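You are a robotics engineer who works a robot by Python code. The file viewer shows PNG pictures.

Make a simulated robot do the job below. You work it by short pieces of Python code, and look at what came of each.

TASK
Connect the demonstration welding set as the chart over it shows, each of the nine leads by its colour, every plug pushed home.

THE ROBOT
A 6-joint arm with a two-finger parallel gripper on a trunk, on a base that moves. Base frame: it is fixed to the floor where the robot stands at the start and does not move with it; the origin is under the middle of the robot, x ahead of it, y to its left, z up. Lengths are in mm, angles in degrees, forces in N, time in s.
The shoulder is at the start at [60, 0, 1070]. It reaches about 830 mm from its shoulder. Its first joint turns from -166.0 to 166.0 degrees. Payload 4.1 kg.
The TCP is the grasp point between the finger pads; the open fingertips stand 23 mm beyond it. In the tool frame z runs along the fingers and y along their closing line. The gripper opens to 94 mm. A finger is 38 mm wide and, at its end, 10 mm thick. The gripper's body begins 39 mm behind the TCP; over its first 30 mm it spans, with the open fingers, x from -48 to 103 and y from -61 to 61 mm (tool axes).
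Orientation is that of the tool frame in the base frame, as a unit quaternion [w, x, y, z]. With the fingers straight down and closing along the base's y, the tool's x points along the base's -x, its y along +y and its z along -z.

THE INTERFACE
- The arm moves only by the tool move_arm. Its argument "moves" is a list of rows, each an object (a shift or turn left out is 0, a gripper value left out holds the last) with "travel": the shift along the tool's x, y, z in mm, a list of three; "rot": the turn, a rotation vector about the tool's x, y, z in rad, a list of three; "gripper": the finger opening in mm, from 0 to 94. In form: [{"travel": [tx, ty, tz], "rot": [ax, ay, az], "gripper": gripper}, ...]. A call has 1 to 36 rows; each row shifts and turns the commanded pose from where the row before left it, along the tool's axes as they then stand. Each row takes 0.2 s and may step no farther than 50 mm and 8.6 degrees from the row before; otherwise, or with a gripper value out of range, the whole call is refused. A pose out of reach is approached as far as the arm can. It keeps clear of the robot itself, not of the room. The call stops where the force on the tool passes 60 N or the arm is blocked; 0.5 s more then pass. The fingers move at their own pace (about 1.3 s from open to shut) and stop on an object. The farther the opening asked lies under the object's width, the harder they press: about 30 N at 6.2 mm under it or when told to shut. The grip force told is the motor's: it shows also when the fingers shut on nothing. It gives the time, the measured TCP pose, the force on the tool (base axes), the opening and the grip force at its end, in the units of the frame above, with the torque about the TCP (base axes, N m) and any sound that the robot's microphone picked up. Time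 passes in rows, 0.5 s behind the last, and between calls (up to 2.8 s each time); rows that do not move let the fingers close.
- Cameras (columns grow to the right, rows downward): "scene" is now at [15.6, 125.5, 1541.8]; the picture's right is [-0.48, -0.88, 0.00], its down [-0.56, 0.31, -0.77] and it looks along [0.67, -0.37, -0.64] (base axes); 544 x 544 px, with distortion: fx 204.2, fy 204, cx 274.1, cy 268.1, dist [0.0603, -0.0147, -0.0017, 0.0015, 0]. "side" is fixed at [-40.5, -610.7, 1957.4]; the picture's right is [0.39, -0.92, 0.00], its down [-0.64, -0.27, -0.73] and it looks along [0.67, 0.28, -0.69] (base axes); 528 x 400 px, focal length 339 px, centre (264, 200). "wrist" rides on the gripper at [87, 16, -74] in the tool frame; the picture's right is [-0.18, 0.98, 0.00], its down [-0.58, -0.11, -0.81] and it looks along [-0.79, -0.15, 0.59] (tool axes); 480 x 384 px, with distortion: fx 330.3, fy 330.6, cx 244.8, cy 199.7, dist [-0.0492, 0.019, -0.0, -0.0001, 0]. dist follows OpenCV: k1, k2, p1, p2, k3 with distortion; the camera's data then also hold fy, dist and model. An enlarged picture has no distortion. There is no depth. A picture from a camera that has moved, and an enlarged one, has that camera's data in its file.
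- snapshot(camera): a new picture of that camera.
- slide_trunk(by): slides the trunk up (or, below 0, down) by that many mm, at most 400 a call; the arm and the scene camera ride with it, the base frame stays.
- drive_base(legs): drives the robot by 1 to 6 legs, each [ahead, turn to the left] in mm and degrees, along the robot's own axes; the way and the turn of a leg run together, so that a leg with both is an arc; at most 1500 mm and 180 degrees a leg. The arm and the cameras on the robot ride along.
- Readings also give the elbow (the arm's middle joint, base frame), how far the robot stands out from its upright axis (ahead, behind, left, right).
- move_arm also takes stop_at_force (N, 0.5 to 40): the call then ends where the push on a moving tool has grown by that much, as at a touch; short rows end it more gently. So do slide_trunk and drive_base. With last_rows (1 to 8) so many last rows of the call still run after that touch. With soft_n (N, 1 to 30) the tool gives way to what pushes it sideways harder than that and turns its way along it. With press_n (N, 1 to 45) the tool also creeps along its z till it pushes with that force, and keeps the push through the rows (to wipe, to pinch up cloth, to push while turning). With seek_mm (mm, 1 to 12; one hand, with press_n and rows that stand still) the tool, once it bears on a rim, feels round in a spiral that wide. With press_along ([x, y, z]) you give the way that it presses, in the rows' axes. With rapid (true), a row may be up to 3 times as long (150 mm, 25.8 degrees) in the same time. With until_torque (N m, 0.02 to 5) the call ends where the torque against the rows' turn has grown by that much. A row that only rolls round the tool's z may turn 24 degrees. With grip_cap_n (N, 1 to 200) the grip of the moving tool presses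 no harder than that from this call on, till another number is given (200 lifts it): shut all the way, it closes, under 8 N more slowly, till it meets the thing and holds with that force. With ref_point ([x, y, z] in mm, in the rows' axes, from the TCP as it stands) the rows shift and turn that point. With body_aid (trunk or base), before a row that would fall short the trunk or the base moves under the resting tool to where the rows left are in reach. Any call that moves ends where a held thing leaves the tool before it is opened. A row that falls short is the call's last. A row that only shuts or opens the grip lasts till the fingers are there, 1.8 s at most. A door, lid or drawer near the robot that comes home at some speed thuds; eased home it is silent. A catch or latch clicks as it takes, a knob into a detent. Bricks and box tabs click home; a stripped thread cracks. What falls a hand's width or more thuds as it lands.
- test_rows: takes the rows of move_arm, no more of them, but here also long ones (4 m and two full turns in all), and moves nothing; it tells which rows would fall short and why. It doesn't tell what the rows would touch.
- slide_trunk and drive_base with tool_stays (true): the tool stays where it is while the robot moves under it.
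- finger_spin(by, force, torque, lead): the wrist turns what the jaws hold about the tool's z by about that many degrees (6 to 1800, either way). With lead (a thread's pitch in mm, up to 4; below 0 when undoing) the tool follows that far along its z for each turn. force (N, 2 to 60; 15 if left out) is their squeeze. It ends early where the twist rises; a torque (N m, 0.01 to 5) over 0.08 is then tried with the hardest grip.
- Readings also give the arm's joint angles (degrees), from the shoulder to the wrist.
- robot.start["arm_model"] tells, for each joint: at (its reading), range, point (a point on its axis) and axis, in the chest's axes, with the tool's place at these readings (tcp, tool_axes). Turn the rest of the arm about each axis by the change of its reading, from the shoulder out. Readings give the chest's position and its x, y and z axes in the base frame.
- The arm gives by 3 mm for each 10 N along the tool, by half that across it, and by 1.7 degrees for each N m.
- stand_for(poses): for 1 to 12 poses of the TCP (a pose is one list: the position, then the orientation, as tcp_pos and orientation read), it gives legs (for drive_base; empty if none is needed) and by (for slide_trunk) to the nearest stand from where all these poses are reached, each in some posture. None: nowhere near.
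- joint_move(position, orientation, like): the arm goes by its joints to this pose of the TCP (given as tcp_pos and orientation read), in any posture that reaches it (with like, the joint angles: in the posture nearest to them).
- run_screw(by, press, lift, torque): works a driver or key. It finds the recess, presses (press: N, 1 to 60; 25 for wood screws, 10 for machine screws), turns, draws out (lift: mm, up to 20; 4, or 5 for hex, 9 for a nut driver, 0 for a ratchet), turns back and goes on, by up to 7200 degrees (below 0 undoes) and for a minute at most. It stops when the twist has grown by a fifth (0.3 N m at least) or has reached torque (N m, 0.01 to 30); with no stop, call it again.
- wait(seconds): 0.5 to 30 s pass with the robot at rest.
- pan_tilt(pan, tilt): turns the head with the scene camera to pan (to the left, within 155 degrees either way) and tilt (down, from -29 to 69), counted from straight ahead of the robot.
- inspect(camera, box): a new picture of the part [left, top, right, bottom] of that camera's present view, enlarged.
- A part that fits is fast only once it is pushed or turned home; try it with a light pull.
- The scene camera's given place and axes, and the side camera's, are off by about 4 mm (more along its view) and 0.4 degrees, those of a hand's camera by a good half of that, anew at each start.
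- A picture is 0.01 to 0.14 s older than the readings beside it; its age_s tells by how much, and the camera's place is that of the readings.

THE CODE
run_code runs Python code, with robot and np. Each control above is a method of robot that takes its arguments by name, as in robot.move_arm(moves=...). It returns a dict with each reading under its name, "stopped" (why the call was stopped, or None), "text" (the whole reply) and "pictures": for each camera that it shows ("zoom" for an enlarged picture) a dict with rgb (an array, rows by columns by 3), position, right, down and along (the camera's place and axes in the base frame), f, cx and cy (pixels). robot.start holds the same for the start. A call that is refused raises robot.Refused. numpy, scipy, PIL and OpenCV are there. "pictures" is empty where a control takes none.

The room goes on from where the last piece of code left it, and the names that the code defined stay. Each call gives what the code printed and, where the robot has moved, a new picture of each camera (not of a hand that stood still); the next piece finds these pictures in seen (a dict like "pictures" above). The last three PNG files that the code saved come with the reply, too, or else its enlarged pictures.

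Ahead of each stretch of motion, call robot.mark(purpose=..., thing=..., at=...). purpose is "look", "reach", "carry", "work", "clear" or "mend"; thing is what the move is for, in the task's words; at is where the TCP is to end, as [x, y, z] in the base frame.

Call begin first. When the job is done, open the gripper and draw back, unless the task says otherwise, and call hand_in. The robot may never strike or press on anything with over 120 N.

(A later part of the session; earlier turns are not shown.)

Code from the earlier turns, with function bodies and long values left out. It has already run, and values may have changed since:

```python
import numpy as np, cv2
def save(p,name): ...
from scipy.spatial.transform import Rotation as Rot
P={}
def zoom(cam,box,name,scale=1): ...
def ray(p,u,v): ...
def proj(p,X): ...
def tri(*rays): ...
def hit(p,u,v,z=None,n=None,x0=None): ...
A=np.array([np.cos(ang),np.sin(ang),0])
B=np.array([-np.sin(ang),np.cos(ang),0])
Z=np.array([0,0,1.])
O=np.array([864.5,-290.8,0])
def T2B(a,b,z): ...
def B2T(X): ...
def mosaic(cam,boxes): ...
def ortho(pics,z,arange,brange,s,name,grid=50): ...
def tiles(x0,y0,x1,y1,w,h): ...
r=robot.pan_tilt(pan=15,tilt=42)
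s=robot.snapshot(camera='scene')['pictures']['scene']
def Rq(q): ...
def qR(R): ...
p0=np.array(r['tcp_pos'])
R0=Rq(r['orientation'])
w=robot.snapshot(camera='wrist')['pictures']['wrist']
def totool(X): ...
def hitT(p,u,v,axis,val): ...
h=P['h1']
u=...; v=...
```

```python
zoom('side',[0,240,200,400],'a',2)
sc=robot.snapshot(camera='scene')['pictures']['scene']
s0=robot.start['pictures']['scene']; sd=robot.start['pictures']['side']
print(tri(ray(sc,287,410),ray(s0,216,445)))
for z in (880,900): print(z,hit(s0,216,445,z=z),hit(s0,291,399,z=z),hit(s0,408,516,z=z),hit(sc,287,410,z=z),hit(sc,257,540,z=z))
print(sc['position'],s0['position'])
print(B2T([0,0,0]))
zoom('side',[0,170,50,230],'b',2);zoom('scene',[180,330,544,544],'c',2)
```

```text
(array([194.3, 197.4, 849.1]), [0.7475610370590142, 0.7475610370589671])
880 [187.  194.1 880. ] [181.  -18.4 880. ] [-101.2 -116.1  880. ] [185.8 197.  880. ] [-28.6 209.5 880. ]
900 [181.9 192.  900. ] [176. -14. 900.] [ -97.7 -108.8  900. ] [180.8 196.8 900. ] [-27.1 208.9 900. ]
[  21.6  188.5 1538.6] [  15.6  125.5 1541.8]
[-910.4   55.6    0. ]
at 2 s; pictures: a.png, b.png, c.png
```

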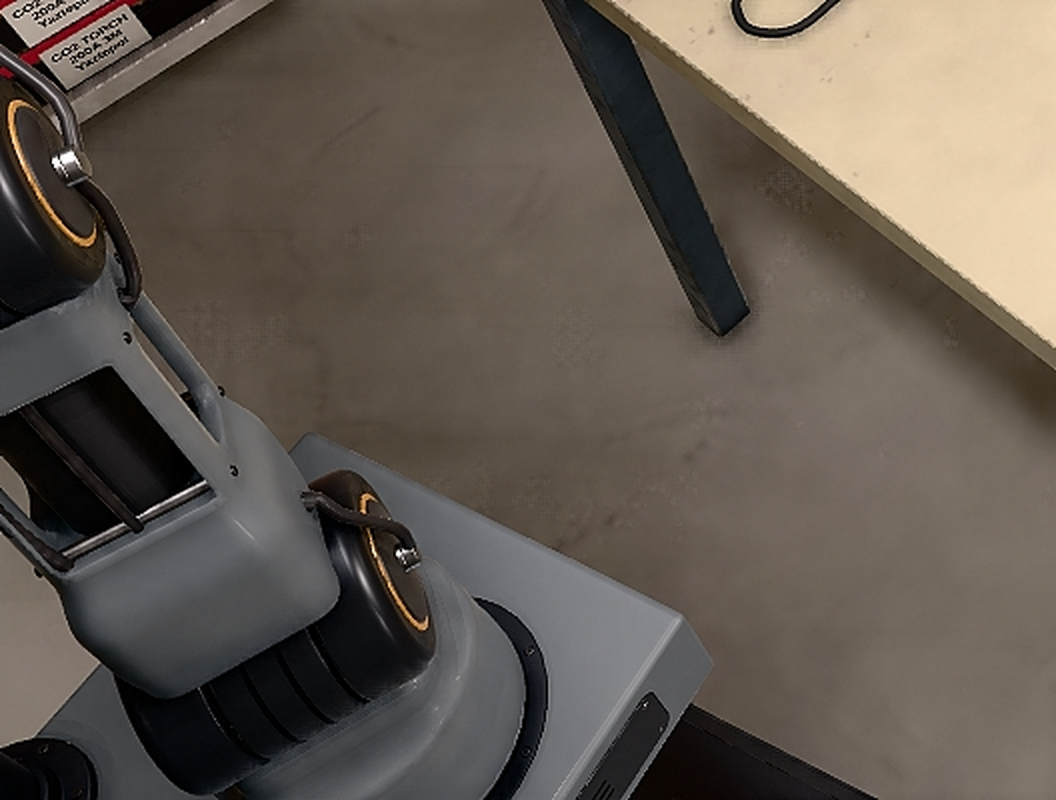

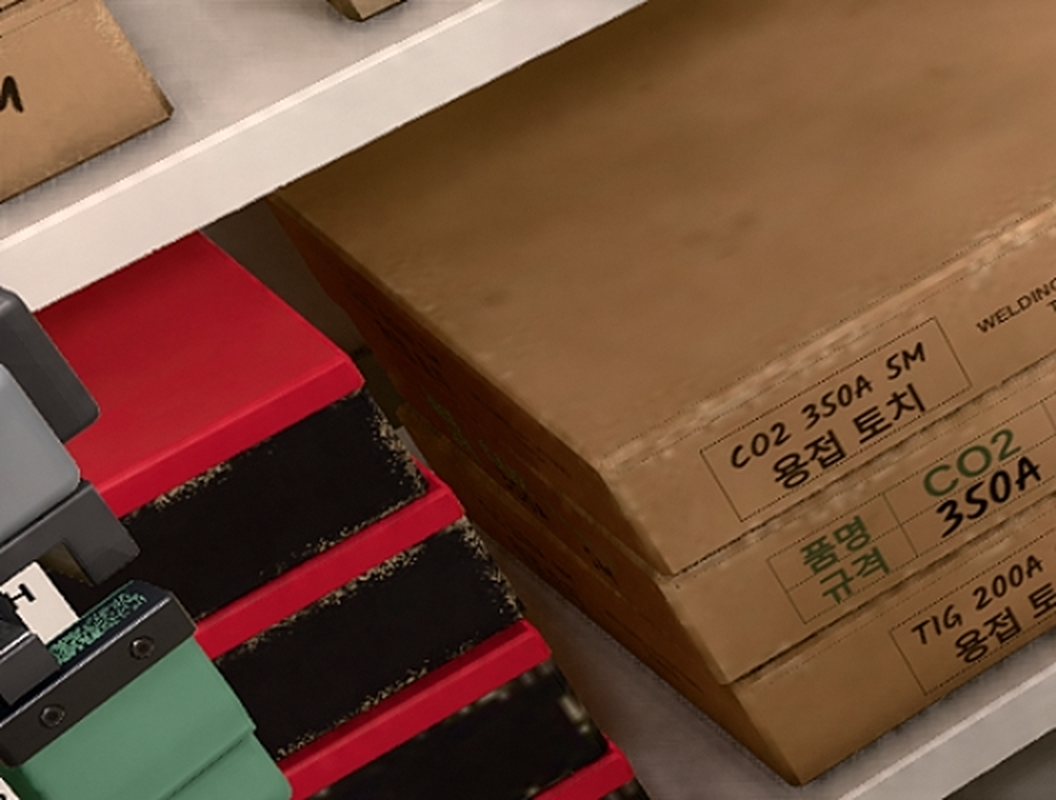

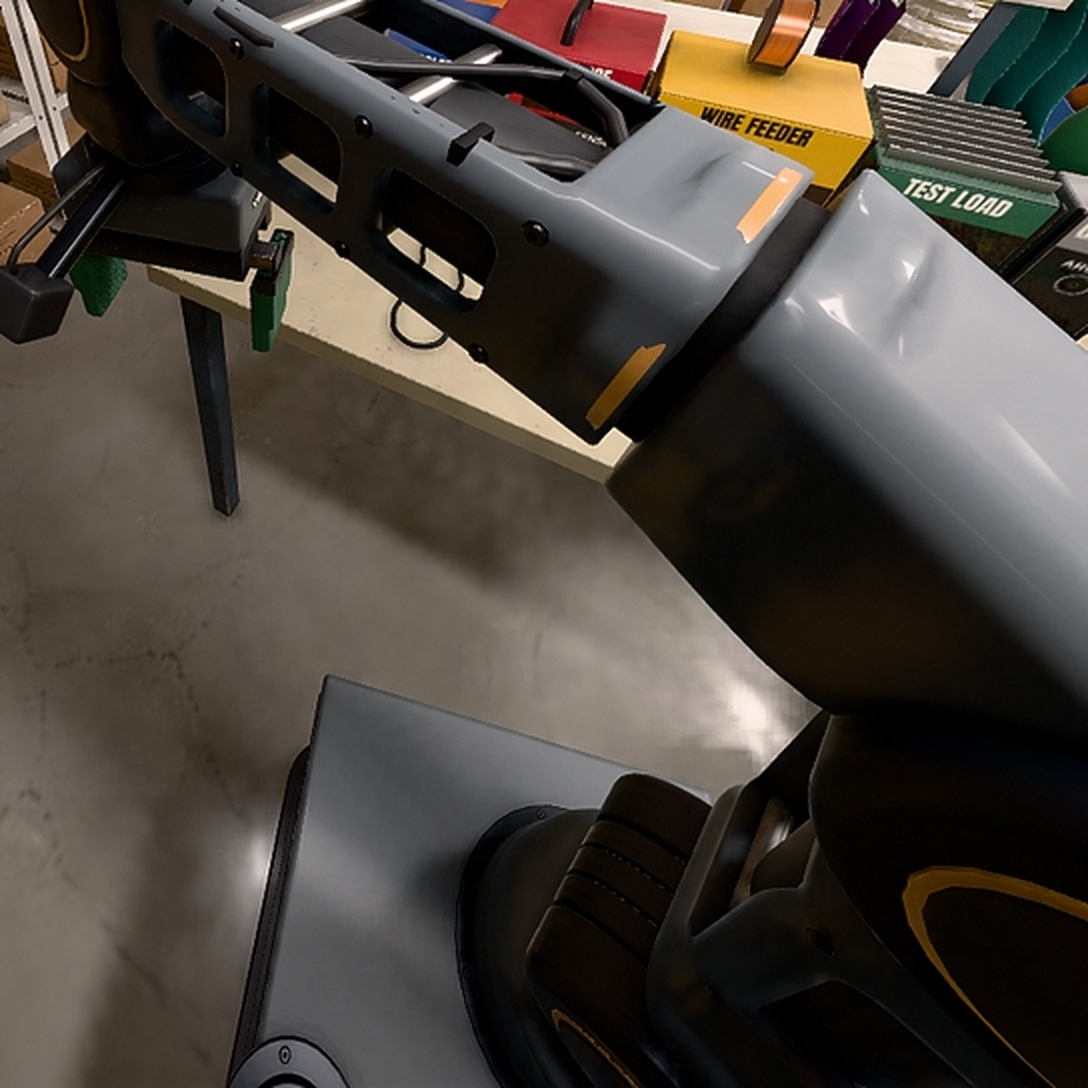

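```python
am=robot.start['arm_model']
IDX=[0,1,3,4,5,6]
JA=np.array(am['at'])[IDX];JP=np.array(am['point'])[IDX];JX=np.array(am['axis'])[IDX];JX/=np.linalg.norm(JX,axis=1)[:,None];JR=np.array(am['range'])[IDX]
T0p=np.array(am['tcp']);T0R=np.array(am['tool_axes']).T
def fk(q,pts=False):
    R=np.eye(3);t=np.zeros(3);out=[];ax=[]
    for i in range(6):
        out.append(R@JP[i]+t);ax.append(R@JX[i])
        Ri=Rot.from_rotvec(JX[i]*np.radians(q[i]-JA[i])).as_matrix()
        t=t+R@(JP[i]-Ri@JP[i]);R=R@Ri
    if pts: return R@T0p+t,R@T0R,np.array(out),np.array(ax)
    return R@T0p+t,R@T0R
def ik1(p,R,q0,it=60):
    q=np.array(q0,float)
    for k in range(it):
        pp,RR,o,ax=fk(q,True)
        e=np.r_[(p-pp)/300,Rot.from_matrix(R@RR.T).as_rotvec()]
        if np.linalg.norm(e)<1e-5: break
        J=np.vstack([np.cross(ax,pp-o).T/300,ax.T])
        dq=J.T@np.linalg.solve(J@J.T+1e-4*np.eye(6),e);m=np.abs(dq).max()
        q+=np.degrees(dq*min(1,.4/m))
    return q,np.linalg.norm(e)
def wrap(x): return (x+180)%360-180
def iks(p,R,chest):
    cp,cR=chest;pl=cR.T@(p-cp);Rl=cR.T@R
    wv=pl-Rl[:,2]*177-np.array([60,0,0]);y=-np.degrees(np.arctan2(wv[1],wv[0]))
    q,e=ik1(pl,Rl,[y,45,90,60,50,60],150)
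    if e>1e-3: return []
    q=wrap(q);q2=q.copy();q2[3]+=180;q2[4]*=-1;q2[5]+=180
    return [x for x in (q,wrap(q2)) if np.all(x>JR[:,0])and np.all(x<JR[:,1])]
def Rtool(head,theta=60,roll=0):
    h=np.cos(np.radians(head))*A+np.sin(np.radians(head))*B;t=np.radians(theta)
    z=np.sin(t)*h-np.cos(t)*Z;x=np.cos(t)*h+np.sin(t)*Z
    return Rot.from_rotvec(h*np.radians(roll)).as_matrix()@np.stack([x,np.cross(z,x),z],1)
def chest_at(a,b,z=1070): return T2B(a,b,z),np.stack([B,-A,Z],1)
S={}
for k,(nm,u,v) in {'WC.POWER':('d1',57,105),'WC.FLOW':('d1',93,185),'WC.RETURN':('d1',149,216),'PS.COOLER':('d1',218,192),'PS.FEEDER':('d1',296,233),'PS.SENSE':('d1',375,276),'PS.PLUS':('d1',257,277),'PS.MINUS':('d1',363,336),'WF.CONTROL':('d2',106,126),'WF.INLET':('d2',90,187),'WF.OUTLET':('d2',150,221),'WF.POWER':('d2',216,257),'WF.TORCH':('d2',290,298),'WF.GAS':('d2',273,216),'TL.SENSE':('d3',89,59),'TL.WORK':('d3',68,122),'TL.TORCH':('d3',184,186),'GT.ARGON':('d3',361,205)}.items():
    S[k]=B2T(hit(P[nm],u,v,n=A,x0=O));print(k,S[k])
for z in (860,900): print('plate',hit(sd,340/2.5,240+307/2.5,z=z),hit(sd,154/2.5,240+216/2.5,z=z))
for bb in (130,170,220):
    ch=chest_at(-640,bb);print('base b',bb)
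    for nm,a,b,z,h in [('red2',-61,175,890,68),('RETURN',-30,S['WC.RETURN'][1],943,0),('OUTLET',-30,111,943,0),('blue2',-205,-18,890,125),('blue1',-125,0,890,90),('INLET',-30,175,943,0),('FLOW',-30,S['WC.FLOW'][1],943,0)]:
        print('  ',nm,iks(T2B(a,b,z),Rtool(h),ch))
```

```text
WC.POWER [ -0.  595.7 982. ]
WC.FLOW [ -0.  570.  912.3]
WC.RETURN [ -0.  503.6 912.8]
PS.COOLER [ -0.  413.4 982.1]
PS.FEEDER [ -0.  331.3 983.4]
PS.SENSE [  0.  252.2 983.1]
PS.PLUS [ -0.  382.4 912.3]
PS.MINUS [ -0.  270.8 912.7]
WF.CONTROL [  0.  145.1 985.3]
WF.INLET [ -0.  163.1 914. ]
WF.OUTLET [ -0.  106.7 913.6]
WF.POWER [ -0.   46.8 914.6]
WF.TORCH [ -0.  -17.8 915. ]
WF.GAS [ -0.   -0.8 985.5]
TL.SENSE [   0.  -121.4  984.9]
TL.WORK [  -0.  -111.1  915. ]
TL.TORCH [  -0.  -201.7  915.9]
GT.ARGON [  -0.  -316.8  985.7]
plate [190.4 -81.1 860. ] [190.4 226.3 860. ]
plate [ 182.  -100.4  900. ] [182.  195.8 900. ]
base b 130
   red2 [array([106.8,  59.3,  77.3,  71.6,  65.3,  48.8]), array([ 106.8,   59.3,   77.3, -108.4,  -65.3, -131.2])]
   RETURN [array([ 55.5,  54.2,  76.3, -99.8,  29.8, -59.8]), array([ 55.5,  54.2,  76.3,  80.2, -29.8, 120.2])]
   OUTLET [array([ 99.8,  41.4, 102. , 159.1,  24.5,  14.2]), array([  99.8,   41.4,  102. ,  -20.9,  -24.5, -165.8])]
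   blue2 []
   blue1 [array([123.7,  74.5,  46.1,  46.9,  99.2,  46.5]), array([ 123.7,   74.5,   46.1, -133.1,  -99.2, -133.5])]
   INLET []
   FLOW [array([ 50.2,  61.8,  61.4, -84.4,  33.8, -74.1]), array([ 50.2,  61.8,  61.4,  95.6, -33.8, 105.9])]
base b 170
   red2 [array([110.7,  61.3,  73. ,  68.3,  68.7,  50.1]), array([ 110.7,   61.3,   73. , -111.7,  -68.7, -129.9])]
   RETURN [array([  59.1,   50.8,   83.2, -109.3,   28.2,  -51.6]), array([ 59.1,  50.8,  83.2,  70.7, -28.2, 128.4])]
   OUTLET [array([104.6,  42.4,  99.9, 148.6,  24.8,  21.6]), array([ 104.6,   42.4,   99.9,  -31.4,  -24.8, -158.4])]
   blue2 []
   blue1 [array([126.7,  84.4,  26.4,  46.9, 107.8,  51.9]), array([ 126.7,   84.4,   26.4, -133.1, -107.8, -128.1])]
   INLET [array([  96.9,   40.9,  102.9,  -14.5,  -24.4, -170.2])]
   FLOW [array([ 53.3,  56.9,  71. , -93.6,  31.2, -65.3]), array([ 53.3,  56.9,  71. ,  86.4, -31.2, 114.7])]
base b 220
   red2 [array([115.4,  64.8,  65.9,  64.5,  73.3,  52.3]), array([ 115.4,   64.8,   65.9, -115.5,  -73.3, -127.7])]
   RETURN [array([  63.9,   47.3,   90.2, -121.7,   26.6,  -41.6]), array([ 63.9,  47.3,  90.2,  58.3, -26.6, 138.4])]
   OUTLET [array([110.3,  44.4,  96. , 135.6,  25.4,  31. ]), array([ 110.3,   44.4,   96. ,  -44.4,  -25.4, -149. ])]
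   blue2 []
   blue1 []
   INLET [array([102.9,  42. , 100.8, 152.3,  24.7,  19. ]), array([ 102.9,   42. ,  100.8,  -27.7,  -24.7, -161. ])]
   FLOW [array([  57.6,   52.1,   80.5, -105.4,   28.8,  -54.9]), array([ 57.6,  52.1,  80.5,  74.6, -28.8, 125.1])]
at 2 s; pictures: none, as the robot has not moved
```

```python
print('leg foot',B2T(hit(sd,723/5,240+335/5,z=0)))
a0,b0,_=B2T([0,0,0]);ps0=np.radians(15.1)
at,bt=-645,130
from scipy.optimize import fsolve
def simlegs(legs,n=30):
    a,b,ps=a0,b0,ps0;tr=[]
    for d,t in legs:
        for i in range(n):
            dp=np.radians(t)/n;a+=d/n*np.cos(ps+dp/2);b+=d/n*np.sin(ps+dp/2);ps+=dp;tr.append((a,b,ps))
    return np.array(tr)
def mk(x): return [[x[0],x[1]],[130,74.9-x[1]]]
x=fsolve(lambda x:simlegs(mk(x))[-1,:2]-[at,bt],[180,-20]);legs=mk(x);tr=simlegs(legs)
print(legs,tr[-1],'corner max a',(tr[:,0]+192*np.cos(tr[:,2])+118*np.sin(tr[:,2])).max())
```

```text
leg foot [-394.9  712.7    0. ]
[[np.float64(178.70395531029513), np.float64(-27.80861812552426)], [130, np.float64(102.70861812552427)]] [-645.   130.     1.6] corner max a -447.05968484076743
at 2 s; pictures: none, as the robot has not moved
```

```python
at,bt=-648,212
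mk=lambda x:[[float(x[0]),0],[float(x[1]),74.9]]
x=fsolve(lambda x:simlegs(mk(x))[-1,:2]-[at,bt],[180,140]);legs=mk(x);tr=simlegs(legs)
print(legs,(tr[:,0]+192*np.cos(tr[:,2])+118*np.sin(tr[:,2])).max())
robot.mark(purpose='reach',thing='red hose, stand alongside the table',at=[float(v) for v in T2B(at-316,bt+258,1265)])
r=robot.drive_base(legs=legs);print(r['text'])
r=robot.pan_tilt(pan=-90,tilt=48);cur=r
print(B2T(r['chest position']))
```

```text
[[186.14580611971869, 0], [146.15953640833104, 74.9]] -460.350943661462
clock: 6.3
tcp_pos: [56.1, 413.6, 1265.5]
orientation: [0.0, -0.61, 0.792, 0.0]
ft_force: [-0.7, 0.7, -0.3]
torque: [-0.02, 0.0, 0.01]
width: 94.1
finger_force: 0.1
joint angles: [-57.9, 0.4, 0.0, 85.3, 0.0, 94.3, 57.9]
elbow: [281.5, 169.2, 1381.7]
trunk travel left (down, up): [-500.0, 90.0]
robot x, y, heading: [292.7, 82.2, 75.0]
stands out: [309.0, 255.0, 376.0, 268.0]
chest position: [294.3, 83.5, 1070.5]
chest axes: [[0.2563, 0.9666, -0.0001], [-0.9666, 0.2563, -0.0001], [-0.0001, 0.0002, 1.0]]
head pan, tilt: [15.0, 42.0]
[-648.1  212.6 1070.5]
at 9 s; pictures: scene, wrist, side
```

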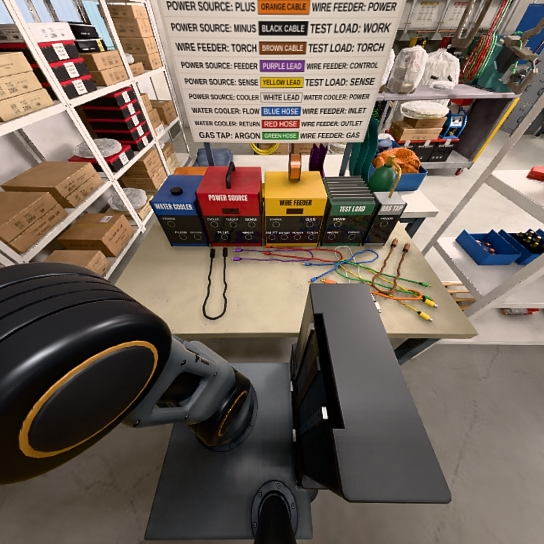

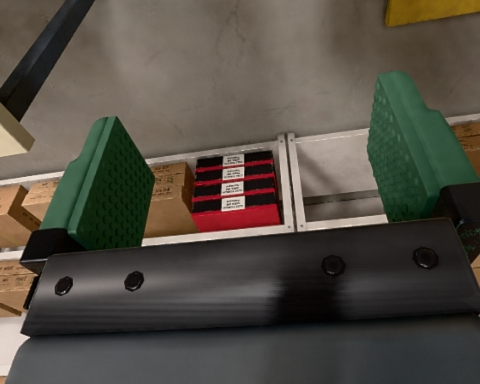

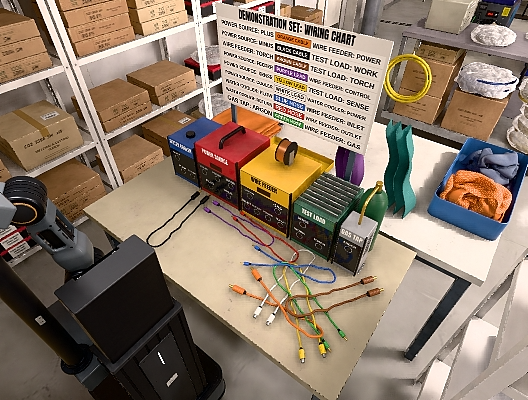

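```python
zoom('scene',[150,180,240,270],'e1',2);zoom('scene',[232,180,322,270],'e2',2);zoom('scene',[314,180,404,270],'e3',2)
```

```text
at 9 s; pictures: e1.png, e2.png, e3.png
```

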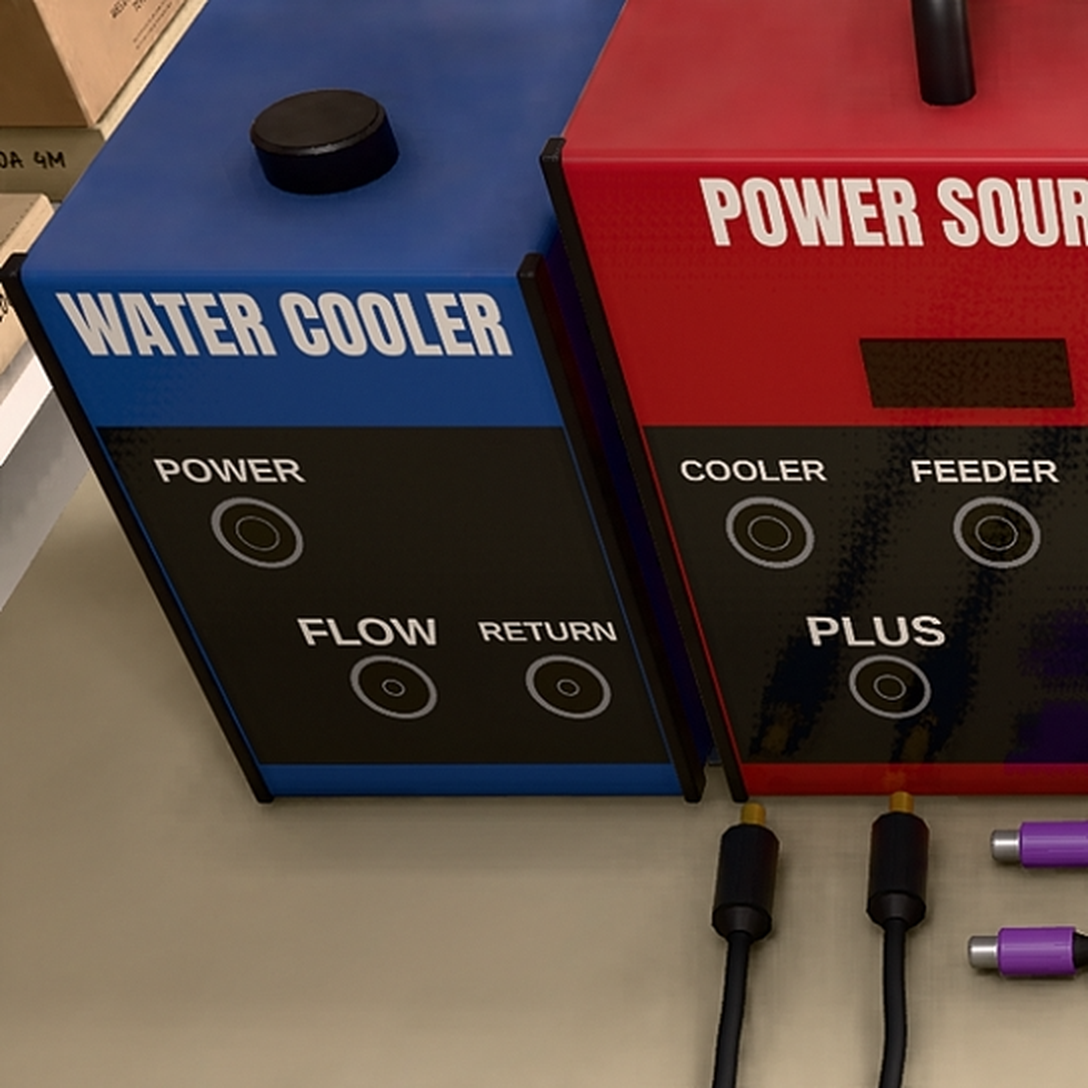

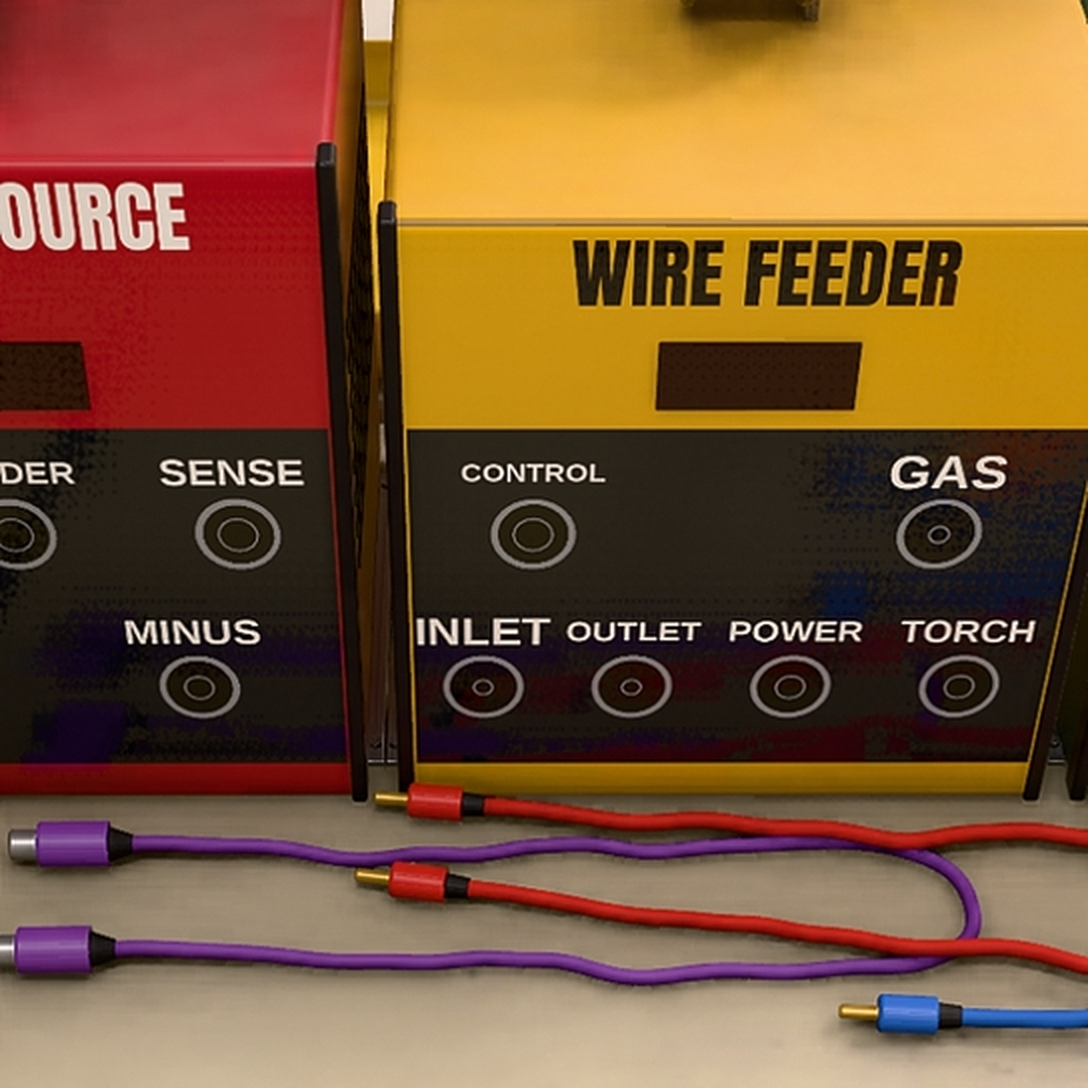

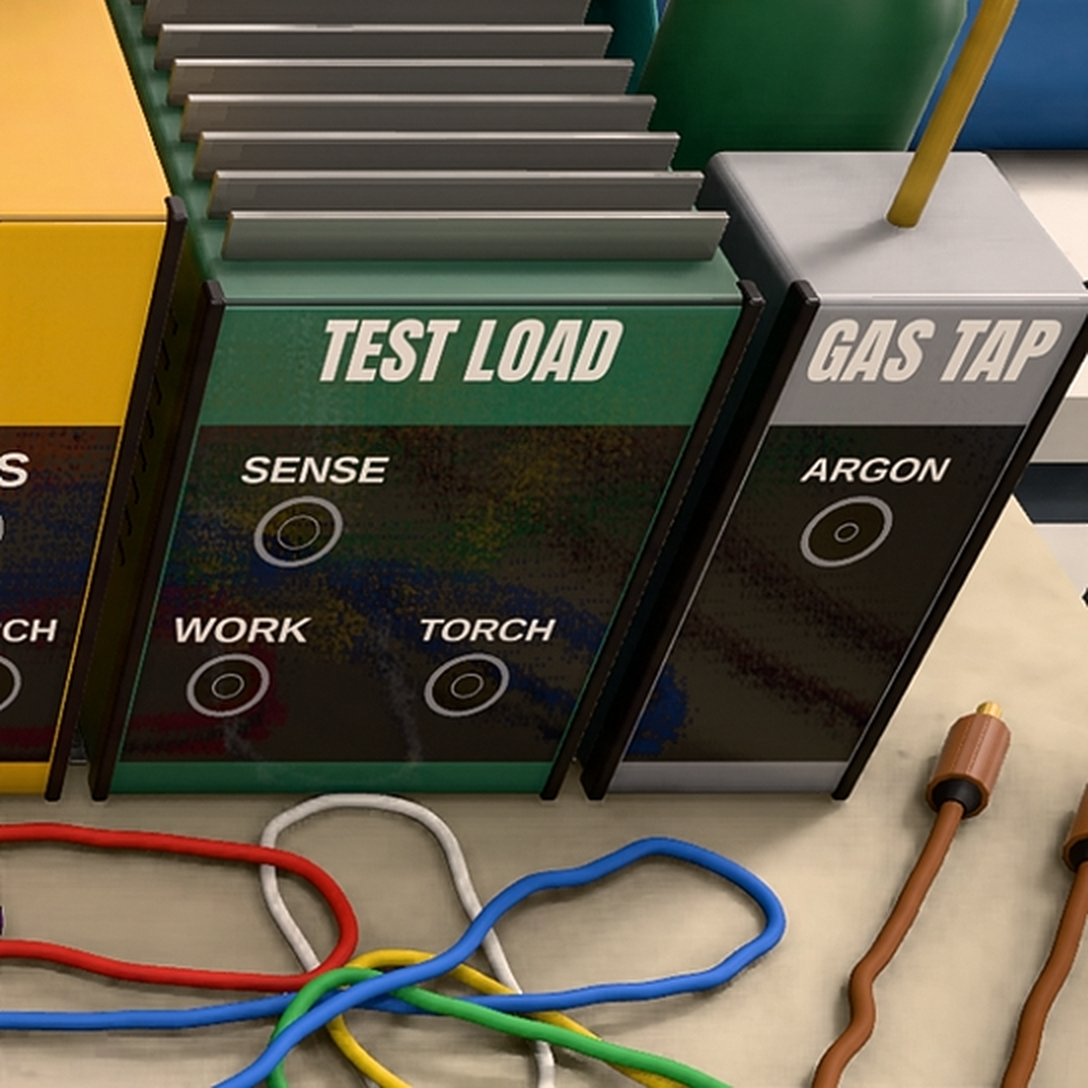

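```python
from scipy.optimize import minimize,least_squares
from scipy.ndimage import map_coordinates,gaussian_filter
CE={'scene':np.zeros(6),'side':np.zeros(6),'wrist':np.zeros(6)}
def corr(p,cam,e=None):
    e=CE[cam] if e is None else e
    Rc=np.stack([p['right'],p['down'],p['along']],1);U,_,Vt=np.linalg.svd(Rc);Rc=U@Vt
    Rn=Rc@Rot.from_rotvec(np.radians(e[3:])).as_matrix();q=dict(p)
    q.update(position=np.array(p['position'])+Rc@e[:3],right=Rn[:,0],down=Rn[:,1],along=Rn[:,2]);return q
th=np.linspace(0,2*np.pi,72,endpoint=False)
def fitring(p,uv,rad=15.3,x0=None,srch=3,fixr=False):
    g=gaussian_filter(p['rgb'].astype(float).min(2),0.8)
    X0=hit(p,*uv,n=A,x0=O if x0 is None else x0)
    def ringv(x,rr):
        uvs=proj(p,X0+np.outer(x[0]+rr*np.cos(th),B)+np.outer(x[1]+rr*np.sin(th),Z))
        return map_coordinates(g,[uvs[:,1],uvs[:,0]],order=1,mode='nearest')
    def cost(x):
        rr=rad if fixr else x[2]
        return -np.mean(np.clip(ringv(x,rr)-np.maximum(ringv(x,rr+2.2),ringv(x,rr-2.2)),-5,200))
    best=min(([db,dz,rad] for db in np.arange(-srch,srch+.1,1) for dz in np.arange(-srch,srch+.1,1)),key=cost)
    s=minimize(cost,best,method='Nelder-Mead',options=dict(initial_simplex=np.array(best)+np.vstack([np.zeros(3),np.eye(3)*.5]),xatol=.01,fatol=.01))
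    return proj(p,X0+s.x[0]*B+s.x[1]*Z),s.x[2],-s.fun
OBS=[]
init={'WC.POWER':[('d1',57,105),('e1',128,266)],'WC.FLOW':[('d1',93,185),('e1',197,343)],'WC.RETURN':[('d1',149,216),('e1',284,343)],'PS.COOLER':[('d1',218,192),('e1',385,266)],'PS.FEEDER':[('d1',296,233),('e1',498,266)],'PS.SENSE':[('d1',375,276),('e2',119,267)],'PS.PLUS':[('d1',257,277),('e1',445,343)],'PS.MINUS':[('d1',363,336),('e2',100,343)],'WF.CONTROL':[('d2',106,126),('e2',266,267),('s1',140,274)],'WF.INLET':[('d2',90,187),('e2',241,343)],'WF.OUTLET':[('d2',150,221),('e2',316,343)],'WF.POWER':[('d2',216,257),('e2',395,343),('s1',258,328)],'WF.TORCH':[('d2',290,298),('e2',479,343),('s1',328,319)],'WF.GAS':[('d2',273,216),('e2',469,267),('s1',308,254)],'TL.SENSE':[('d3',89,59),('e3',149,266),('s2',141,237)],'TL.WORK':[('d3',68,122),('e3',114,342),('s2',126,306)],'TL.TORCH':[('d3',184,186),('e3',233,342),('s2',219,294)],'GT.ARGON':[('d3',361,205),('e3',423,266),('s2',346,212)]}
for k,l in init.items():
    for nm,u,v in l:
        uv,rr,sc_=fitring(P[nm],(u,v));OBS.append((nm,'side' if nm[0]=='d' else 'scene',k,uv));print(k,nm,uv,round(rr,1),round(sc_),end=' | ')
    print()
names=list(init);UP={k:S[k][2]>950 for k in names}
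def bundle(verbose=True,extra=None):
    global PAN
    def sock(x,k):
        b=x[4+names.index(k)];return T2B(x[0]+x[1]*b/1000,b,x[2]+(x[3] if UP[k] else 0))
    def res(x):
        ce={c:x[22+6*i:28+6*i] for i,c in enumerate(['scene','side','wrist'])};out=[];cache={}
        for nm,cam,k,uv in OBS:
            if nm not in cache: cache[nm]=corr(P[nm],cam,ce[cam])
            o,d=ray(cache[nm],*uv);X=sock(x,k);e=np.cross(X-o,d)
            out+=list(e/(0.4 if cam!='scene' else .7))
        for c,s in (('scene',1),('side',1),('wrist',.55)): out+=list(ce[c]/(s*np.array([3,3,5,.3,.3,.3])))
        if extra: out+=list(extra(x,ce))
        return np.array(out)
    x0=np.r_[0,0,918,70,[S[k][1] for k in names],CE['scene'],CE['side'],CE['wrist']]
    s=least_squares(res,x0);x=s.x
    for k in names: S[k]=B2T(sock(x,k))
    for i,c in enumerate(['scene','side','wrist']): CE[c]=x[22+6*i:28+6*i]
    PAN=x[:4];sig=np.sqrt(np.diag(np.linalg.inv(s.jac.T@s.jac)))
    if verbose:
        print('panel',np.round(x[:4],2).tolist(),'sig',sig[:5],'rms',np.sqrt(np.mean(s.fun**2)));print({c:np.round(v,2).tolist() for c,v in CE.items()})
bundle();print({k:np.round(v,1).tolist() for k,v in S.items()})
```

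```text
WC.POWER d1 [ 57.2 105.3] 14.1 52 | WC.POWER e1 [128.4 266.1] 14.1 69 | 
WC.FLOW d1 [ 93.  185.7] 14.1 50 | WC.FLOW e1 [196.5 343.2] 14.1 65 | 
WC.RETURN d1 [148.6 216.6] 14.1 53 | WC.RETURN e1 [283.8 343.1] 14.1 67 | 
PS.COOLER d1 [218.1 191.6] 14.1 68 | PS.COOLER e1 [384.5 266. ] 14.2 77 | 
PS.FEEDER d1 [295.1 232.9] 14.1 75 | PS.FEEDER e1 [498. 266.] 14.1 81 | 
PS.SENSE d1 [375.5 276. ] 14.0 80 | PS.SENSE e2 [118.6 266.9] 14.1 81 | 
PS.PLUS d1 [256.4 276.6] 14.0 63 | PS.PLUS e1 [444.5 343. ] 14.0 71 | 
PS.MINUS d1 [361.9 335.2] 14.0 73 | PS.MINUS e2 [ 99.4 343.2] 14.0 77 | 
WF.CONTROL d2 [105.4 127.1] 14.1 84 | WF.CONTROL e2 [266.2 266.8] 14.1 83 | WF.CONTROL s1 [139.8 274.5] 14.1 75 | 
WF.INLET d2 [ 89.  186.9] 14.0 78 | WF.INLET e2 [241.2 343.1] 14.0 80 | 
WF.OUTLET d2 [149.  220.2] 14.0 79 | WF.OUTLET e2 [315.4 343. ] 14.0 79 | 
WF.POWER d2 [215.6 257.2] 14.0 82 | WF.POWER e2 [394.7 342.9] 13.9 81 | WF.POWER s1 [258.3 328.5] 14.0 73 | 
WF.TORCH d2 [289.2 298.1] 14.0 83 | WF.TORCH e2 [479.1 342.8] 13.9 79 | WF.TORCH s1 [327.9 319.1] 13.9 73 | 
WF.GAS d2 [272.3 216.6] 14.1 89 | WF.GAS e2 [469.2 266.7] 14.0 86 | WF.GAS s1 [307.9 253.5] 14.0 76 | 
TL.SENSE d3 [88.4 58.6] 14.0 92 | TL.SENSE e3 [148.6 265.6] 13.9 82 | TL.SENSE s2 [140.2 237.1] 13.9 73 | 
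TL.WORK d3 [ 67.4 121.9] 14.0 85 | TL.WORK e3 [113.4 342.3] 13.8 79 | TL.WORK s2 [126.  306.2] 13.8 70 | 
TL.TORCH d3 [183.  186.2] 14.0 84 | TL.TORCH e3 [232.9 342.2] 13.9 77 | TL.TORCH s2 [219.1 293.6] 13.9 68 | 
GT.ARGON d3 [360.5 204.5] 14.0 91 | GT.ARGON e3 [422.8 265.5] 13.8 82 | GT.ARGON s2 [345.6 211.5] 13.9 68 | 
panel [-7.56, -5.36, 926.88, 69.51] sig [3.4 4.1 5.6 0.4 3.1] rms 0.1551804165990232
{'scene': [0.47, 0.25, 2.27, -0.2, 0.29, 0.08], 'side': [-0.34, -0.75, -0.95, 0.11, -0.11, -0.1], 'wrist': [0.0, 0.0, 0.0, 0.0, 0.0, 0.0]}
{'WC.POWER': [-10.7, 586.2, 996.4], 'WC.FLOW': [-10.6, 561.2, 926.9], 'WC.RETURN': [-10.2, 496.3, 926.9], 'PS.COOLER': [-9.7, 406.5, 996.4], 'PS.FEEDER': [-9.3, 326.7, 996.4], 'PS.SENSE': [-8.9, 247.1, 996.4], 'PS.PLUS': [-9.6, 376.7, 926.9], 'PS.MINUS': [-9.0, 267.1, 926.9], 'WF.CONTROL': [-8.3, 142.6, 996.4], 'WF.INLET': [-8.4, 160.5, 926.9], 'WF.OUTLET': [-8.1, 104.8, 926.9], 'WF.POWER': [-7.8, 45.1, 926.9], 'WF.TORCH': [-7.5, -18.5, 926.9], 'WF.GAS': [-7.5, -1.8, 996.4], 'TL.SENSE': [-6.9, -121.1, 996.4], 'TL.WORK': [-7.0, -110.9, 926.9], 'TL.TORCH': [-6.5, -200.4, 926.9], 'GT.ARGON': [-5.9, -314.9, 996.4]}
at 9 s; pictures: none, as the robot has not moved
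```

```python
from scipy.spatial.transform import Slerp
TZ=865.
def pose(r=None):
    r=r or cur;return np.array(r['tcp_pos'],float),Rq(r['orientation'])
def chest(r=None):
    r=r or cur;M_=np.array(r['chest axes']).T;U,_,Vt=np.linalg.svd(M_);return np.array(r['chest position'],float),U@Vt
def qnow(r=None): return np.array((r or cur)['joint angles'])[IDX]
def fkw(q,ch=None):
    cp,cR=ch or chest();p,R=fk(q);return cp+cR@p,cR@R
def ikw(p,R,q0,ch=None,it=80):
    cp,cR=ch or chest();return ik1(cR.T@(p-cp),cR.T@R,q0,it)
def jpath(qs,n=150):
    from scipy.interpolate import PchipInterpolator
    qs=np.array(qs);s=np.r_[0,np.cumsum(np.linalg.norm(np.diff(qs,axis=0),axis=1))]
    return [fkw(q) for q in PchipInterpolator(s,qs)(np.linspace(0,s[-1],n))]
def fixends(path,start,end):
    out=[];n=len(path)
    d0=start[0]-path[0][0];d1=end[0]-path[-1][0]
    r0=Rot.from_matrix(start[1]@path[0][1].T).as_rotvec();r1=Rot.from_matrix(end[1]@path[-1][1].T).as_rotvec()
    for i,(p,R) in enumerate(path):
        t=i/(n-1);out.append((p+d0*(1-t)+d1*t,Rot.from_rotvec(r0*(1-t)+r1*t).as_matrix()@R))
    return out
def cpath(wps,n=150,smooth=True):
    from scipy.interpolate import PchipInterpolator,interp1d
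    ps=np.array([w_[0] for w_ in wps]);Rs=Rot.from_matrix(np.array([w_[1] for w_ in wps]))
    d=np.linalg.norm(np.diff(ps,axis=0),axis=1)+np.degrees((Rs[:-1].inv()*Rs[1:]).magnitude())*1.0+1e-3
    s=np.r_[0,np.cumsum(d)];ss=np.linspace(0,s[-1],n)
    pp=(PchipInterpolator(s,ps) if smooth else interp1d(s,ps,axis=0))(ss);RR=Slerp(s,Rs)(ss).as_matrix()
    return list(zip(pp,RR))
def torows(path,v=40,w=7.5,grip=None,ease=True,gfrac=1.0):
    ps=np.array([x[0] for x in path]);Rs=Rot.from_matrix(np.array([x[1] for x in path]))
    d=np.maximum(np.linalg.norm(np.diff(ps,axis=0),axis=1)/v,np.degrees((Rs[:-1].inv()*Rs[1:]).magnitude())/w)+1e-9
    s=np.r_[0,np.cumsum(d)];L=s[-1]
    n=max(1,int(np.ceil(L+(2 if ease and L>1.5 else 0))))
    wt=np.ones(n)
    if ease and n>=4: wt[0]=wt[-1]=.35;wt[1]=wt[-2]=.75
    if L/wt.sum()>1: wt=np.r_[wt[:n//2],1,wt[n//2:]]
    ss=np.clip(np.r_[0,np.cumsum(wt)]/wt.sum()*L,0,L)
    pp=np.stack([np.interp(ss,s,ps[:,i]) for i in range(3)],1);RR=Slerp(s,Rs)(ss).as_matrix();rows=[]
    for i in range(len(ss)-1):
        row={'travel':[float(x) for x in RR[i].T@(pp[i+1]-pp[i])],'rot':[float(x) for x in Rot.from_matrix(RR[i].T@RR[i+1]).as_rotvec()]}
        if grip is not None: row['gripper']=float(grip)
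        rows.append(row)
    return rows
def gpts(wd):
    o=wd/2
    f=[(x,s*y,z) for x in(-19,19) for s in(-1,1) for y,z in((o,23),(o+10,23),(o+14,5),(o+14,-38))]
    b=[(x,y,z) for x in(-28,28) for y in(-46,46) for z in(-39,-85)]+[(-48,y,z) for y in(-20,20) for z in(-52,-90)]
    c=[(x,y,z) for x,z in((80,-80),(98,-58),(120,-78),(104,-100)) for y in(0,34)]
    return np.array(f,float),np.array(b+c,float)
def check(path,wd=30,show=True):
    q=qnow();qs=[];m=np.full(4,1e9);f,b=gpts(wd);emax=0
    for p,R in path[::2]+[path[-1]]:
        q,e=ikw(p,R,q);qs.append(q.copy());emax=max(emax,e)
        for j,g in enumerate((f,b)):
            X=p+g@R.T;a=(X-O)@A-PAN[0];bb=(X-O)@B;lo=(X[:,2]<1150)&(bb>-372)&(bb<630)
            if lo.any(): m[j]=min(m[j],(-a[lo]).min())
            m[2+j]=min(m[2+j],X[:,2].min()-TZ)
    qs=np.array(qs);lim=min((qs-JR[:,0]).min(),(JR[:,1]-qs).min())
    if show: print('panel gap fingers/body, table gap fingers/body',m,'limit margin %.1f ikerr %.4f'%(lim,emax),'\n q min',qs.min(0),'max',qs.max(0),'end',qs[-1],'max dq',np.abs(np.diff(qs,axis=0)).max().round(1))
    return qs
def status(r=None):
    r=r or cur;p,R=pose(r);z=R[:,2];y=R[:,1]
    print('t',r['clock'],'stop:',r['stopped'],'| tcp',B2T(p),'head %.1f theta %.1f roll %.1f'%(np.degrees(np.arctan2(y@A,-y@B)),np.degrees(np.arccos(-z[2])),np.degrees(np.arcsin(-y[2]))),'| F(a,b,z)',np.array([np.dot(r['ft_force'],e) for e in(A,B,Z)]),'w',r['width'],'gf',r['finger_force'],'q',qnow(r),'chest z',r['chest position'][2])
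    known=('clock','tcp_pos','orientation','ft_force','torque','width','finger_force','joint angles','elbow','trunk travel','robot x','stands out','chest','head pan')
    for l in r['text'].split('\n'):
        if l and not l.startswith(known): print('   >>',l)
def run(rows,**kw):
    global cur
    for i in range(0,len(rows),36):
        cur=robot.move_arm(moves=rows[i:i+36],**kw);status()
        if cur['stopped']: break
    return cur
def mark(pur,thing,p): robot.mark(purpose=pur,thing=thing,at=[round(float(x),1) for x in p])
e2=corr(P['e2'],'scene')
print('foot z',B2T(hit(e2,350,396,n=A,x0=T2B(PAN[0],0,0))))
for nm,u,v in [('r2 front',390,880),('r2 rear',446,884),('r2 tip',357,876),('r1 rear',463,803),('r1 tip',376,799)]: print(nm,B2T(hit(e2,u/2,v/2,z=TZ+7.5)))
via=(T2B(-170,200,1040),Rtool(58,65))
qv=iks(*via,chest());print(qv)
path=fixends(jpath([qnow(),(qnow()+qv[0])/2+np.array([0,-8,0,0,0,0]),qv[0]]),pose(),via)
qs=check(path,94);rows=torows(path,48,8.2,grip=22);print(len(rows));print(np.array([B2T(p) for p,_ in path[::15]]))
print(robot.test_rows(moves=rows)['text'])
```

```text
foot z [ -7.6  75.3 873. ]
r2 front [-57.1 195.4 872.5]
r2 rear [-59.2 174.1 872.5]
r2 tip [-54.9 208.  872.5]
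r1 rear [-13.8 168.3 872.5]
r1 tip [-11.6 202.4 872.5]
[array([118.2,  28.6, 106.4,  74.3,  69.9,  48.7]), array([ 118.2,   28.6,  106.4, -105.7,  -69.9, -131.3])]
panel gap fingers/body, table gap fingers/body [ 96.6 128.  148.1 153.5] limit margin 20.9 ikerr 0.0000 
 q min [-57.9   0.4  85.5   0.   69.9  48.7] max [118.2  28.6 106.4  74.3  94.1  57.8] end [118.2  28.6 106.4  74.3  69.9  48.7] max dq 2.4
29
[[-964.1  469.1 1265.6]
 [-908.2  545.5 1252.4]
 [-834.5  608.9 1238.3]
 [-744.4  654.7 1224. ]
 [-640.9  677.6 1209.9]
 [-529.3  672.4 1196.5]
 [-416.6  636.1 1178.9]
 [-311.8  566.2 1153.8]
 [-227.5  463.2 1121.4]
 [-177.2  333.6 1082.1]]
every row is in reach
at 9 s; pictures: scene, wrist, side
```

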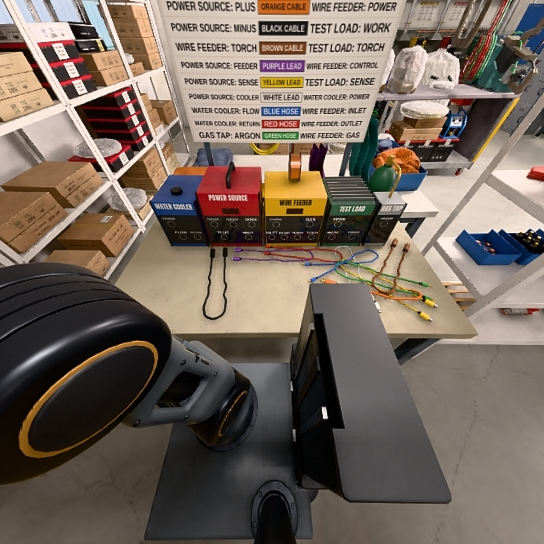

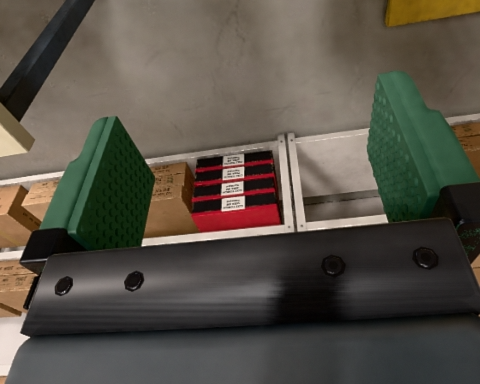

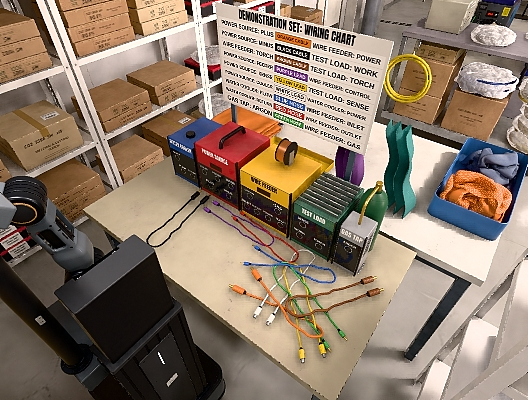

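```python
TZ=872.
sh=[B2T(hit(sc,105,362,z=0)),B2T(hit(sc,0,440,z=0))];print(sh)
assert min(s_[1] for s_ in sh)>900
mark('reach','red hose, first plug',via[0])
r=run(rows);print(B2T(via[0]))
P['w1']=robot.snapshot(camera='wrist')['pictures']['wrist']
zoom('wrist',[0,0,480,384],'a',2)
```

```text
[array([-965. , 1650.4,    0. ]), array([-1501. ,  1709.7,     0. ])]
t 14.7 stop: None | tcp [-169.2  198.7 1040.4] head 57.9 theta 64.9 roll 0.3 | F(a,b,z) [0.3 0.5 0. ] w 22.3 gf 0.0 q [118.2  28.7 106.   74.2  70.   49.3] chest z 1070.5
   >> joints allow a turn about the tool's z of: [120.0, -220.0]
[-170.  200. 1040.]
at 15 s; pictures: scene, wrist, side, a.png
```

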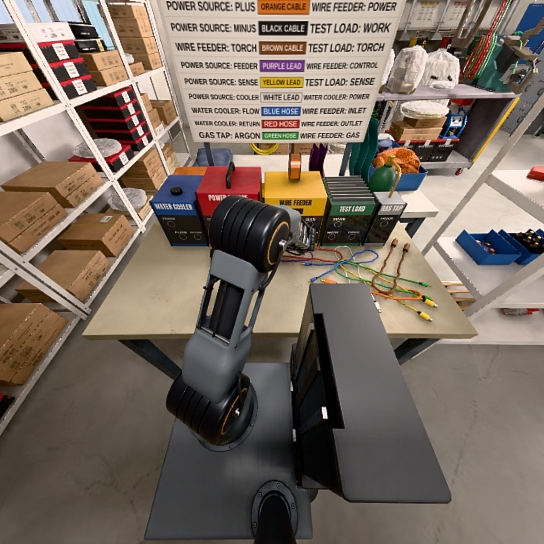

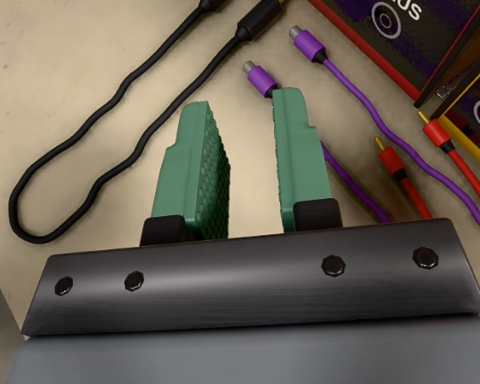

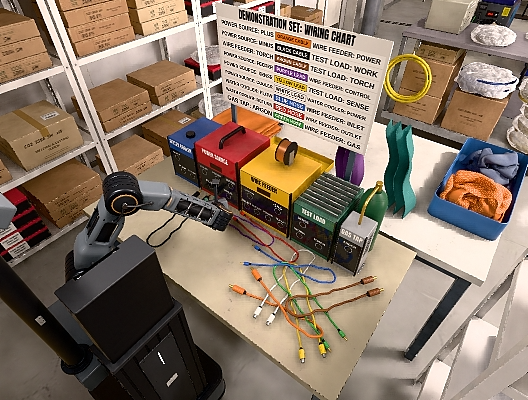

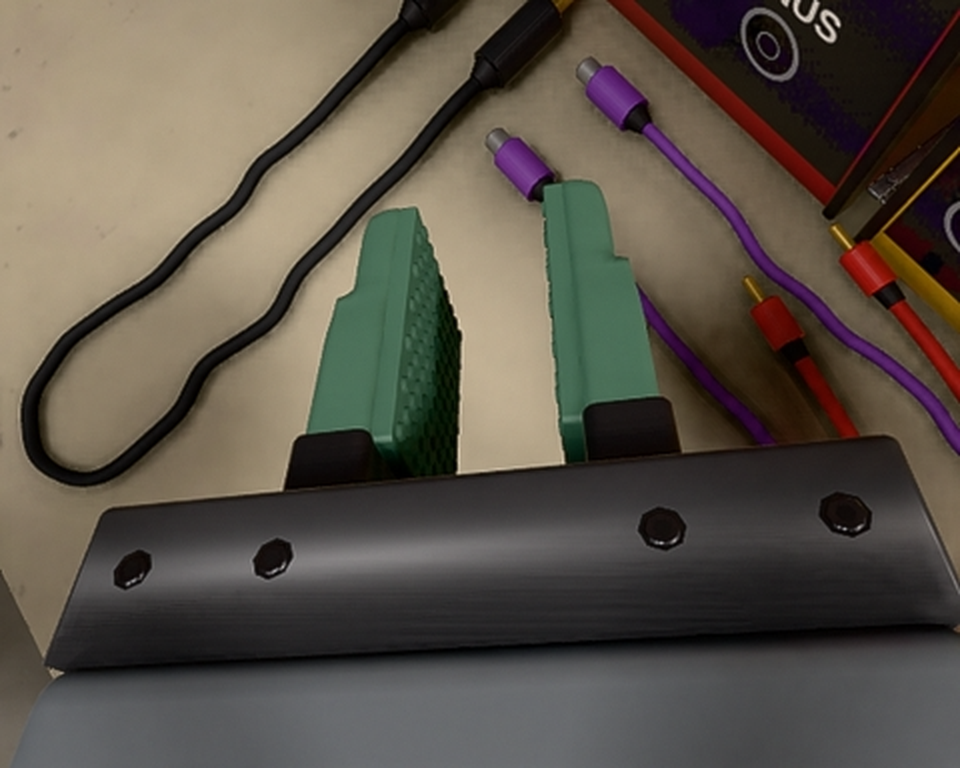

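```python
zoom('wrist',[170,75,330,235],'f1',2);zoom('wrist',[350,0,480,200],'w1b',2)
zoom('side',[165,185,245,245],'c',2)
print({k:(v if k!='rgb' else v.shape) for k,v in P['f1'].items()})
```

```text
{'position': array([ 741.4,  -88. , 1149.1]), 'right': array([ 0.6, -0.8, -0.2]), 'down': array([-0.8, -0.6, -0.2]), 'along': array([ 0. ,  0.2, -1. ]), 'f': 787.0, 'cx': 227.2, 'cy': 299.6, 'age_s': 0.042, 'rgb': (384, 480, 3)}
at 15 s; pictures: f1.png, w1b.png, c.png
```

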